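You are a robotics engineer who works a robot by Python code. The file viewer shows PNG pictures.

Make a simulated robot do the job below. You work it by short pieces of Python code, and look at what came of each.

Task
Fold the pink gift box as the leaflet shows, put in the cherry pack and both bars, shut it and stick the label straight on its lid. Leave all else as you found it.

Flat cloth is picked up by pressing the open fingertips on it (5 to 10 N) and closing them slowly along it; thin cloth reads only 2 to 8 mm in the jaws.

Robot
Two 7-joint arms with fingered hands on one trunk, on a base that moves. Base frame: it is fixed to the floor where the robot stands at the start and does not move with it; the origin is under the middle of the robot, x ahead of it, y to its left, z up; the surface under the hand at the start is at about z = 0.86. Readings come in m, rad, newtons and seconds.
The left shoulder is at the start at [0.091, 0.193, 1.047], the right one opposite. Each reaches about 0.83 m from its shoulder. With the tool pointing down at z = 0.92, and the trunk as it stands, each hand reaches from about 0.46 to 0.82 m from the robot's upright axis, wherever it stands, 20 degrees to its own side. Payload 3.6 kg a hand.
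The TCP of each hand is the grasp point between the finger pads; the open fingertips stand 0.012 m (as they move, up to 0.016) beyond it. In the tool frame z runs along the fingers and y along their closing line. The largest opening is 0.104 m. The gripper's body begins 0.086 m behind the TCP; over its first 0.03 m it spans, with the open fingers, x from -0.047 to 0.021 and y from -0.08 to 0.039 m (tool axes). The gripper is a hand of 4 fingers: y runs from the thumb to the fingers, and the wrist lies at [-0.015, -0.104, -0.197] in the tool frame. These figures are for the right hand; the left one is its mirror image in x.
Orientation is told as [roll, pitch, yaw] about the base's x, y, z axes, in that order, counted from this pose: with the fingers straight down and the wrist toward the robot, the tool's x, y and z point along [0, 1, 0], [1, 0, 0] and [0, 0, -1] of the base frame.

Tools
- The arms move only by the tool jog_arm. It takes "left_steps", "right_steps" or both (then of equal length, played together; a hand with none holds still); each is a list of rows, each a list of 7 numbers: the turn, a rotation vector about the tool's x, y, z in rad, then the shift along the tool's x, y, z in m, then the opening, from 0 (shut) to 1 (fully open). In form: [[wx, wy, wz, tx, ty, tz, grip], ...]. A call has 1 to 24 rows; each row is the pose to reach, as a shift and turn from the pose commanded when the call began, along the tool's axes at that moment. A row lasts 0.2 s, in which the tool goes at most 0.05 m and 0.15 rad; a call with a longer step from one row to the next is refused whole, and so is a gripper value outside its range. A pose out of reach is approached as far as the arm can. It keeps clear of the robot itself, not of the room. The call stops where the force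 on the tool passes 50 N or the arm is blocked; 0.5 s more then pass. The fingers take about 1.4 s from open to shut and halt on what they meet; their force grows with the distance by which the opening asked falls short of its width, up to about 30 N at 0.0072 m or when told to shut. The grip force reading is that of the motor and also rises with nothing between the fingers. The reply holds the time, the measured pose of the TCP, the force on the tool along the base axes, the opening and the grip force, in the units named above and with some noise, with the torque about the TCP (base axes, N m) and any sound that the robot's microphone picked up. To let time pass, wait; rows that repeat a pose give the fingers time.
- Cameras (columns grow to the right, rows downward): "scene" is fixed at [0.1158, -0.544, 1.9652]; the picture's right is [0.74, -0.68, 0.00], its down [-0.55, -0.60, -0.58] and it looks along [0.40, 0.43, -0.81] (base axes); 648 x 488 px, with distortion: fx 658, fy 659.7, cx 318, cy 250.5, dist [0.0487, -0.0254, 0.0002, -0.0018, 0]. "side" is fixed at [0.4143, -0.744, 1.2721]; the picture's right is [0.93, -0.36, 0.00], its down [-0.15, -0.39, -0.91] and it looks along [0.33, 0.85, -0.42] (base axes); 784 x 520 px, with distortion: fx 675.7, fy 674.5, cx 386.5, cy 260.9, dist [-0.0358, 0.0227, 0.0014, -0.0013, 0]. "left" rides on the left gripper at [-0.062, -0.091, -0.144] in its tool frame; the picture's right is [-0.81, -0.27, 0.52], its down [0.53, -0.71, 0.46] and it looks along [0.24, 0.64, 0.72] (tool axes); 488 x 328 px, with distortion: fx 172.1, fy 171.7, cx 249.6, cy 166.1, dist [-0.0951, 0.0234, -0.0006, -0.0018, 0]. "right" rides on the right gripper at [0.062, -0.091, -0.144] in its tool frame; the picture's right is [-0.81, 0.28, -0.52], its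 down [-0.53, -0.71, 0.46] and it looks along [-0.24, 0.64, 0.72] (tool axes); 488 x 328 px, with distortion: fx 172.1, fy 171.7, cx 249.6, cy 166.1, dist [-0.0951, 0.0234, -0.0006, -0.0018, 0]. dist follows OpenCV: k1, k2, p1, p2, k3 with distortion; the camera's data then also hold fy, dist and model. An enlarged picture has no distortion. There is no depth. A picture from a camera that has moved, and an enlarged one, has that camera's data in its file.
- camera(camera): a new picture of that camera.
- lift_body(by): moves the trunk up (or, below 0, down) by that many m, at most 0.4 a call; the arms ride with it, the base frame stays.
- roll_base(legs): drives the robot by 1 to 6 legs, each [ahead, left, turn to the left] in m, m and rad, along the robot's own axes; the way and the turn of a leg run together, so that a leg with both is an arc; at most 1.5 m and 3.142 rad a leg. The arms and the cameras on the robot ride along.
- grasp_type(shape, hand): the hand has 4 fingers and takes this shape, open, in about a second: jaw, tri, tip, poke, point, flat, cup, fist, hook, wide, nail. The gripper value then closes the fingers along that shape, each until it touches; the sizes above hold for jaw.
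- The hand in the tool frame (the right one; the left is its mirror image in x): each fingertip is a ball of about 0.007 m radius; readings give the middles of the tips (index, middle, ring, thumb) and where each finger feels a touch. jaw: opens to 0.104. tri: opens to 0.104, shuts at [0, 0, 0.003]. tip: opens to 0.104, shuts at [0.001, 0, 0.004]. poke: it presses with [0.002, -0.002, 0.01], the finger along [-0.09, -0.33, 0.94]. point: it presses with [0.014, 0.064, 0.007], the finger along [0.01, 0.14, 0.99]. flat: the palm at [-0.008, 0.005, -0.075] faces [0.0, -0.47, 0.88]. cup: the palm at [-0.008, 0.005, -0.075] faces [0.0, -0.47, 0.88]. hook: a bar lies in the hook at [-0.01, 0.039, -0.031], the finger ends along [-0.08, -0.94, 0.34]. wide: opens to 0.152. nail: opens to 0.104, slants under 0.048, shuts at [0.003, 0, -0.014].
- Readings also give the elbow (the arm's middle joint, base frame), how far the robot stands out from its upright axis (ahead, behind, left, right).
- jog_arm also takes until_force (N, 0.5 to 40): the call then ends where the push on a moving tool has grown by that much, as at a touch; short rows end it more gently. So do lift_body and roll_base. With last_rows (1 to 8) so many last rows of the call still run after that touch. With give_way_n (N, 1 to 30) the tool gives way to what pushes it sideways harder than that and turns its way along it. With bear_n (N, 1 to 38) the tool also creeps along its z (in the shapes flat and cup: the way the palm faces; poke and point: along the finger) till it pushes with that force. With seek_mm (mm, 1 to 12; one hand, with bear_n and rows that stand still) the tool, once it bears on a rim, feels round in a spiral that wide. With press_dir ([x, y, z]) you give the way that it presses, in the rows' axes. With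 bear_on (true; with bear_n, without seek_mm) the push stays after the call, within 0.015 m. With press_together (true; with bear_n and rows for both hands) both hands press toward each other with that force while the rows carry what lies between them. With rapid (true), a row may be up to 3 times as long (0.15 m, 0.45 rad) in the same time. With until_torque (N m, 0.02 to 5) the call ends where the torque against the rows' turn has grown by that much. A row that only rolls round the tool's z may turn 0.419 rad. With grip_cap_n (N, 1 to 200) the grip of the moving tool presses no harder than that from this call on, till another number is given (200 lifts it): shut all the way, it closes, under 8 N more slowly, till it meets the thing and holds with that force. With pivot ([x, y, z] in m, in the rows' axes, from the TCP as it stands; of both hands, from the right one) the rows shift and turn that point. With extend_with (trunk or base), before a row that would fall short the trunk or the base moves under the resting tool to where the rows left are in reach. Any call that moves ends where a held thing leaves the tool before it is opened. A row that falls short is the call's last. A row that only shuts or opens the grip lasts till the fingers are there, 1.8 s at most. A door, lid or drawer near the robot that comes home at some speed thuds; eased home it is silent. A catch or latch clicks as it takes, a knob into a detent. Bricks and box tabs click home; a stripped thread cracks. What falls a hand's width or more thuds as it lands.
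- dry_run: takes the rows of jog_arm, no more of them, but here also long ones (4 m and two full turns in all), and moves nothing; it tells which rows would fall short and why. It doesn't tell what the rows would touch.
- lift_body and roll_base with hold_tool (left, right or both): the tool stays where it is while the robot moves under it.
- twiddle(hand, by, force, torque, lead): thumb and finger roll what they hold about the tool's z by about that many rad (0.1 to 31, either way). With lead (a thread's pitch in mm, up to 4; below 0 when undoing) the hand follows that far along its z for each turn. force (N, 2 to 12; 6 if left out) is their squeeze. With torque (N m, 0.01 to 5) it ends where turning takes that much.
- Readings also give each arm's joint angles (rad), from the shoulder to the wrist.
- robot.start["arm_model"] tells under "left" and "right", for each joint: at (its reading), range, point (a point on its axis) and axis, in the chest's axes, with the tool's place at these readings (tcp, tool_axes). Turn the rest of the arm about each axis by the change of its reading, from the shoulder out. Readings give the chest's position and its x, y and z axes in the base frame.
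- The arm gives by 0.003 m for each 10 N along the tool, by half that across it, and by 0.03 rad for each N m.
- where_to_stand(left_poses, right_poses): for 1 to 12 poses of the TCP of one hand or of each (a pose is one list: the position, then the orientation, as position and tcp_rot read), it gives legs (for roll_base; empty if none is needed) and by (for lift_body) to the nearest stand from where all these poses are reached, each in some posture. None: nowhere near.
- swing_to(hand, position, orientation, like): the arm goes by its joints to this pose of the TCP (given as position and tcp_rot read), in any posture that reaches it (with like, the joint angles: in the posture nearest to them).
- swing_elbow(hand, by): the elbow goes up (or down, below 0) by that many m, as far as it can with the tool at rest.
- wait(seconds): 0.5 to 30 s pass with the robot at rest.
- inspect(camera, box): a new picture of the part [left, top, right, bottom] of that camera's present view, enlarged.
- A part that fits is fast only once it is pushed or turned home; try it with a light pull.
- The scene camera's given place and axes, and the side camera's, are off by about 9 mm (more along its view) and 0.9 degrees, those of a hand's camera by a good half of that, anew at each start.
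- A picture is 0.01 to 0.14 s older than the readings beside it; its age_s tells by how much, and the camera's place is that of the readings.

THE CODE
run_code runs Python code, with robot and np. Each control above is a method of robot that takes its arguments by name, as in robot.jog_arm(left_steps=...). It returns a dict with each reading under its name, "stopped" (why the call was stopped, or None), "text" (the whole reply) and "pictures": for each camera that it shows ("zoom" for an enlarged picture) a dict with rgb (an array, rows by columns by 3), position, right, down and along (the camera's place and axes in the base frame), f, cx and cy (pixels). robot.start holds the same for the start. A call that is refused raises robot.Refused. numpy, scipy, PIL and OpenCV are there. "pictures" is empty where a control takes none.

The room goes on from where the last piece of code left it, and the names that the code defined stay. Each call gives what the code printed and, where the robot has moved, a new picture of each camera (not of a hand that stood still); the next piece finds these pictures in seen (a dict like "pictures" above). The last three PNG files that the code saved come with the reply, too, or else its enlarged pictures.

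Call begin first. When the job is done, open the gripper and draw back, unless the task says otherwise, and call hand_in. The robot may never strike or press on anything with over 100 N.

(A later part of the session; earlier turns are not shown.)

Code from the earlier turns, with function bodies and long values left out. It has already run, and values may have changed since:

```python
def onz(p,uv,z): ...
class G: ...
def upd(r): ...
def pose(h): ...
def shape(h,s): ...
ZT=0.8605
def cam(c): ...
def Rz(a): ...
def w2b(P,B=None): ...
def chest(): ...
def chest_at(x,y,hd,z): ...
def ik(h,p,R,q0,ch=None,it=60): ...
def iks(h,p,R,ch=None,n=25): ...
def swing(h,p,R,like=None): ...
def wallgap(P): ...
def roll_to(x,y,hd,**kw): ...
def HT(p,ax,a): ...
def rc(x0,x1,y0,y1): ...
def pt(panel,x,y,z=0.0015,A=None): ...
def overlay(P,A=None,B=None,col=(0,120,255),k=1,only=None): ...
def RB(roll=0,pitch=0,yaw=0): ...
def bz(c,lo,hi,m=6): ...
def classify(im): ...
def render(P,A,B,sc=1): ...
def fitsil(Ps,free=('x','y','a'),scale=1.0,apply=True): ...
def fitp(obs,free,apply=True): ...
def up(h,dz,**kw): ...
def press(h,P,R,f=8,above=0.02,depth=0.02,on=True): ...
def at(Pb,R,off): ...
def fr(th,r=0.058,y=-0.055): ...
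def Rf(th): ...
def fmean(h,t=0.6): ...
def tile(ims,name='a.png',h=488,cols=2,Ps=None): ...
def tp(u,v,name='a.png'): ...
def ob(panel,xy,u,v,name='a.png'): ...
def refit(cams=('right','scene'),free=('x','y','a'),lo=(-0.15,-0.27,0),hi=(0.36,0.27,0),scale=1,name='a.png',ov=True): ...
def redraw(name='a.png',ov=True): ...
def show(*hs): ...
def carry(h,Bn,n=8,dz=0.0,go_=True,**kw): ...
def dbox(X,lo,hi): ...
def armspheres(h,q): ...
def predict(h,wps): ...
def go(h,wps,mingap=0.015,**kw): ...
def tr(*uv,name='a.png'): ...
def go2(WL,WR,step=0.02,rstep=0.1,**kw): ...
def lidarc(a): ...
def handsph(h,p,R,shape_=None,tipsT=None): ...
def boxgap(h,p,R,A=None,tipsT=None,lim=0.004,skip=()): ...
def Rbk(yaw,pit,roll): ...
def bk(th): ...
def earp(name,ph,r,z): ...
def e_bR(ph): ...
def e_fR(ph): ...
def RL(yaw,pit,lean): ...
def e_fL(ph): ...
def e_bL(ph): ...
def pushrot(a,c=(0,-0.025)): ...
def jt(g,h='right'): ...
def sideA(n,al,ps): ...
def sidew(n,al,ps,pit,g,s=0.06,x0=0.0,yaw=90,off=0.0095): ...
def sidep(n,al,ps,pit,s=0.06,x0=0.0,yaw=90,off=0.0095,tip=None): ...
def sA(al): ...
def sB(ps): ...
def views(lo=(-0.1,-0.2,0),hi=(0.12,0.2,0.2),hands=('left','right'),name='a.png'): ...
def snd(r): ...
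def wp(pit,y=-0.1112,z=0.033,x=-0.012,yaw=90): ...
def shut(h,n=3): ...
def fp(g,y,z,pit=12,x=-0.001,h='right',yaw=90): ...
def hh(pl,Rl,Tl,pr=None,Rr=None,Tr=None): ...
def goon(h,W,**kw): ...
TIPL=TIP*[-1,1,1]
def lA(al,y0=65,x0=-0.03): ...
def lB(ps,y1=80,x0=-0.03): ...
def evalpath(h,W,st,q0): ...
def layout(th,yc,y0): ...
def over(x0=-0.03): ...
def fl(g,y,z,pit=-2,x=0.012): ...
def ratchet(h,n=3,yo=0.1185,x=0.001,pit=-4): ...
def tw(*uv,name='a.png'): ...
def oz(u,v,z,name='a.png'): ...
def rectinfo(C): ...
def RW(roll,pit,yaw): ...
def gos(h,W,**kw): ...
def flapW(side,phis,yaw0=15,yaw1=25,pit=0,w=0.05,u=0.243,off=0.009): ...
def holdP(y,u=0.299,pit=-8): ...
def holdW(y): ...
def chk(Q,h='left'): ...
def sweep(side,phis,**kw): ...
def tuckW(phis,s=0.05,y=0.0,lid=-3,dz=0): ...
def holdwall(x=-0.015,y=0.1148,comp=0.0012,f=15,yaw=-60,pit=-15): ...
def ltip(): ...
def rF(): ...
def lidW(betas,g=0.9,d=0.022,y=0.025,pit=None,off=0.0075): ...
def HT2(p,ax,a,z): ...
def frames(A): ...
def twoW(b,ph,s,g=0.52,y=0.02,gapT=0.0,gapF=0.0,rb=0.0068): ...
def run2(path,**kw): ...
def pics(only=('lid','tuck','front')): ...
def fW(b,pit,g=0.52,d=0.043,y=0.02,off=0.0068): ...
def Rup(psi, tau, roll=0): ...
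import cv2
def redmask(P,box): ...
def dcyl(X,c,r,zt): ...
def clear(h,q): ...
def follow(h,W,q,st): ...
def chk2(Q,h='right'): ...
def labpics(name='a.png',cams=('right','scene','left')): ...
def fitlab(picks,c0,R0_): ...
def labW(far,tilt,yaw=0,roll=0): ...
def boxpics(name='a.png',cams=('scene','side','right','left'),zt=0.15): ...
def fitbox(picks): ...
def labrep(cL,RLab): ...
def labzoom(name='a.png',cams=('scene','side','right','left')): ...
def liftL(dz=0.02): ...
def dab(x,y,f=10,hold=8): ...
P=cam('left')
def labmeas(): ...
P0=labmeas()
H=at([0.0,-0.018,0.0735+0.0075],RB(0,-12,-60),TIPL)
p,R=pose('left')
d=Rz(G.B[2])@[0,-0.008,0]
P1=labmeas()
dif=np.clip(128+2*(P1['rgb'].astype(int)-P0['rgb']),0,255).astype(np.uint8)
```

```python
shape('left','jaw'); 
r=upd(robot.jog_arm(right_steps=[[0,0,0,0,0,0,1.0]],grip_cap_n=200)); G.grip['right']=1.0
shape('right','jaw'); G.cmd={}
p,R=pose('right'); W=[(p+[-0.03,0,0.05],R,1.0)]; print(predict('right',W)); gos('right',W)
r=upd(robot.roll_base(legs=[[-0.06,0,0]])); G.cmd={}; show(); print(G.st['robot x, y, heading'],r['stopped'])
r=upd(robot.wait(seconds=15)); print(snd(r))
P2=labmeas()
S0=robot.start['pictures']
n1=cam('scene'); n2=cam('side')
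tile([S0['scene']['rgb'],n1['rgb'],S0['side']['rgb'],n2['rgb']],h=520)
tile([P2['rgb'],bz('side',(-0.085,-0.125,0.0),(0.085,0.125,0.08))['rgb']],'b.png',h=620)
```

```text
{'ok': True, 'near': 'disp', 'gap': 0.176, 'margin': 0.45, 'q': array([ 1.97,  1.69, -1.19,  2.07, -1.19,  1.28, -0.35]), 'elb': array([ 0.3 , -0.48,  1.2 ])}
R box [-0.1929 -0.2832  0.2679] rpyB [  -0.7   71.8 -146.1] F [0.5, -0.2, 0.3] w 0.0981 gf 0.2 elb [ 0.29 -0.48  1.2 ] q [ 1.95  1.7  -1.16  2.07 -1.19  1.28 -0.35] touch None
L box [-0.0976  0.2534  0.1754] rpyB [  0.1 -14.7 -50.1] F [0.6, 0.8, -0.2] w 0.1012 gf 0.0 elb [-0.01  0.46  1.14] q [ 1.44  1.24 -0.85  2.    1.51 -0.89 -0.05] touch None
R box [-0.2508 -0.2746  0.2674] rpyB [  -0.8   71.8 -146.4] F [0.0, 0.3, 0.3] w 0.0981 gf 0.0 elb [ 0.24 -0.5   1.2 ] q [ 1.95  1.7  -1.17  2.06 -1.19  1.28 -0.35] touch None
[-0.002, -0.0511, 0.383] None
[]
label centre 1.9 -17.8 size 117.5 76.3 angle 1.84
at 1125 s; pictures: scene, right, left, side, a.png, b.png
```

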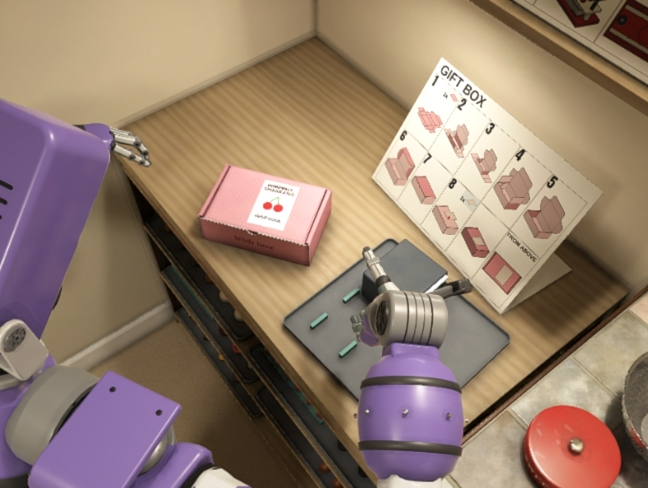

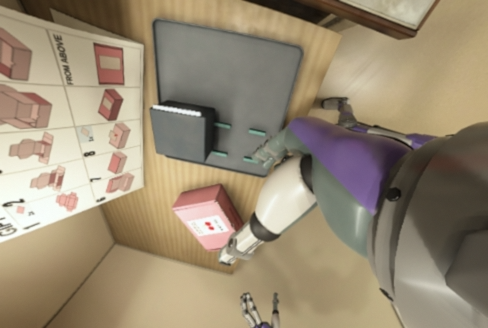

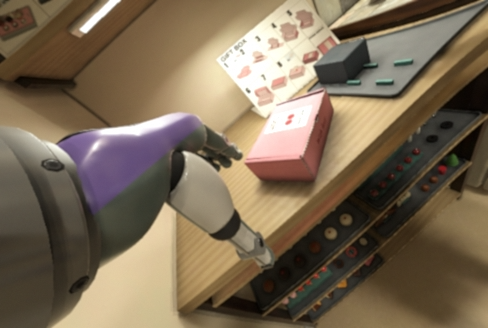

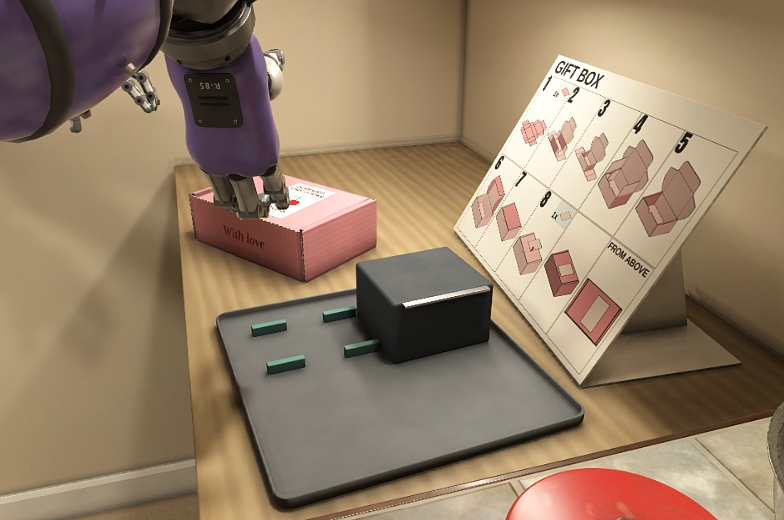

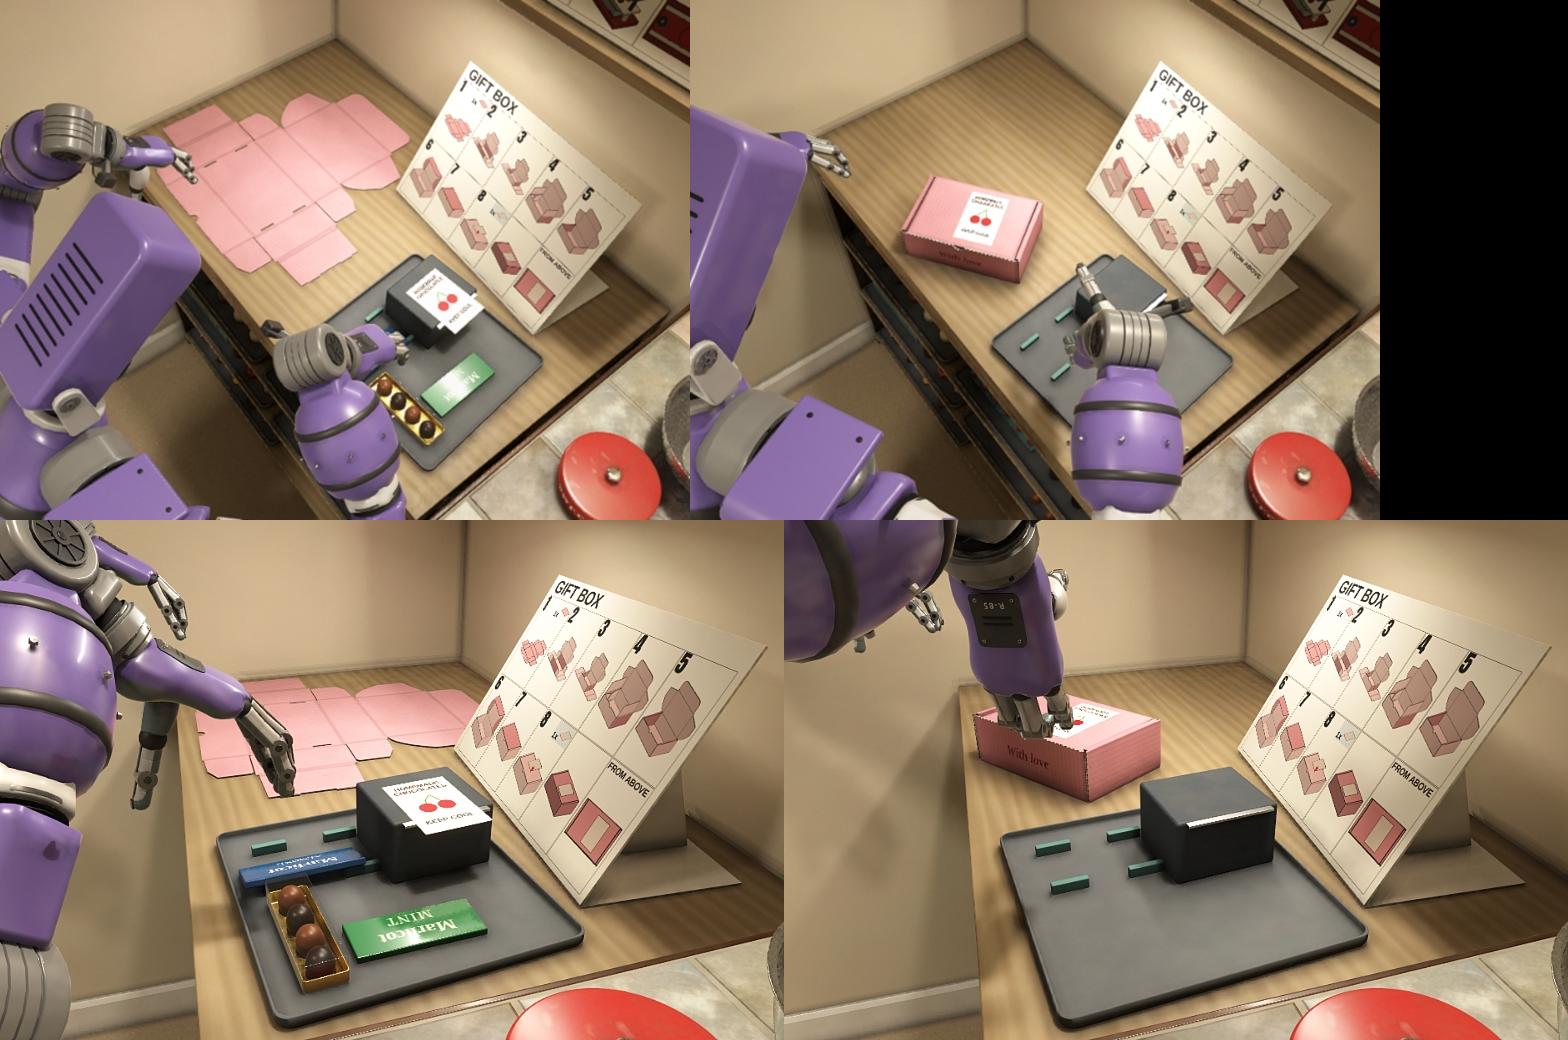

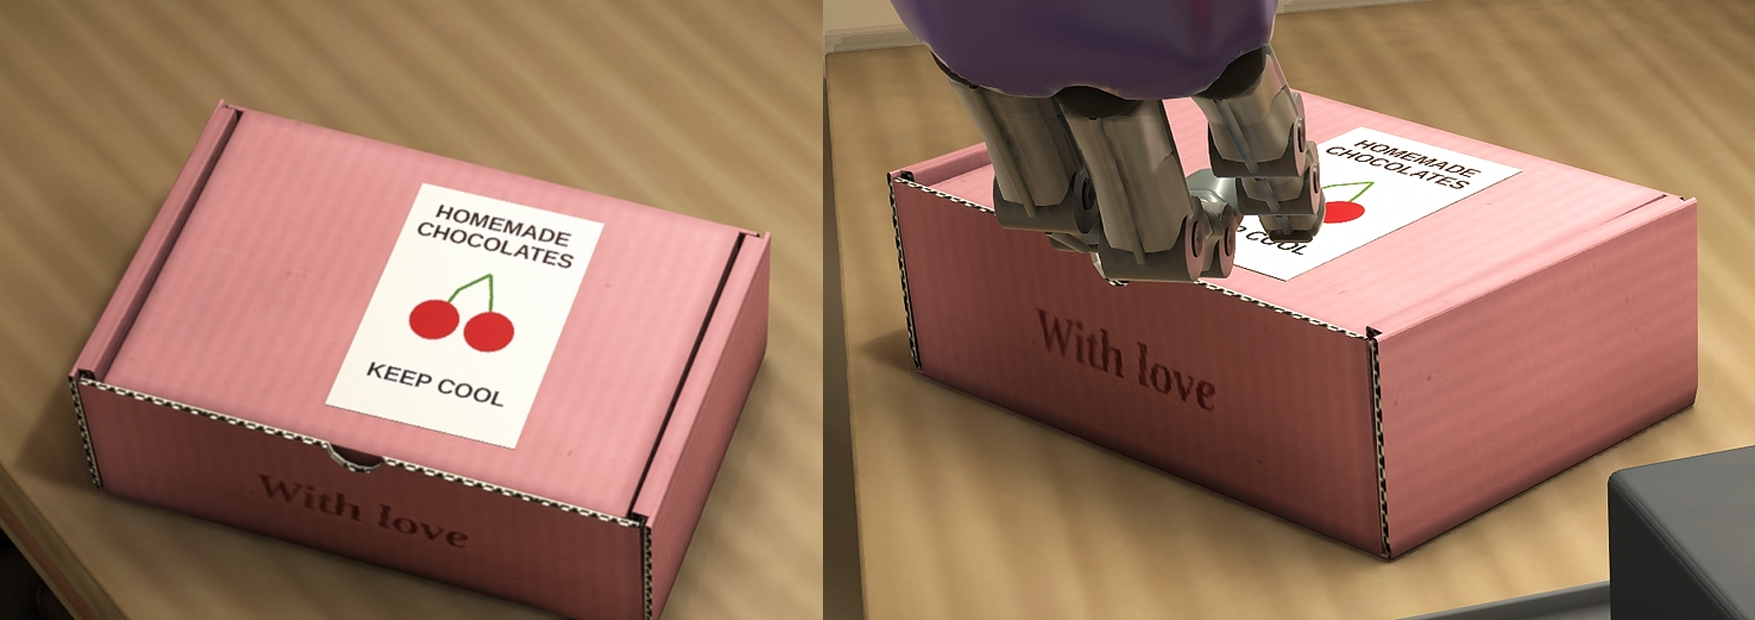

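Request:
hand_in()

```text
Handed in.
```

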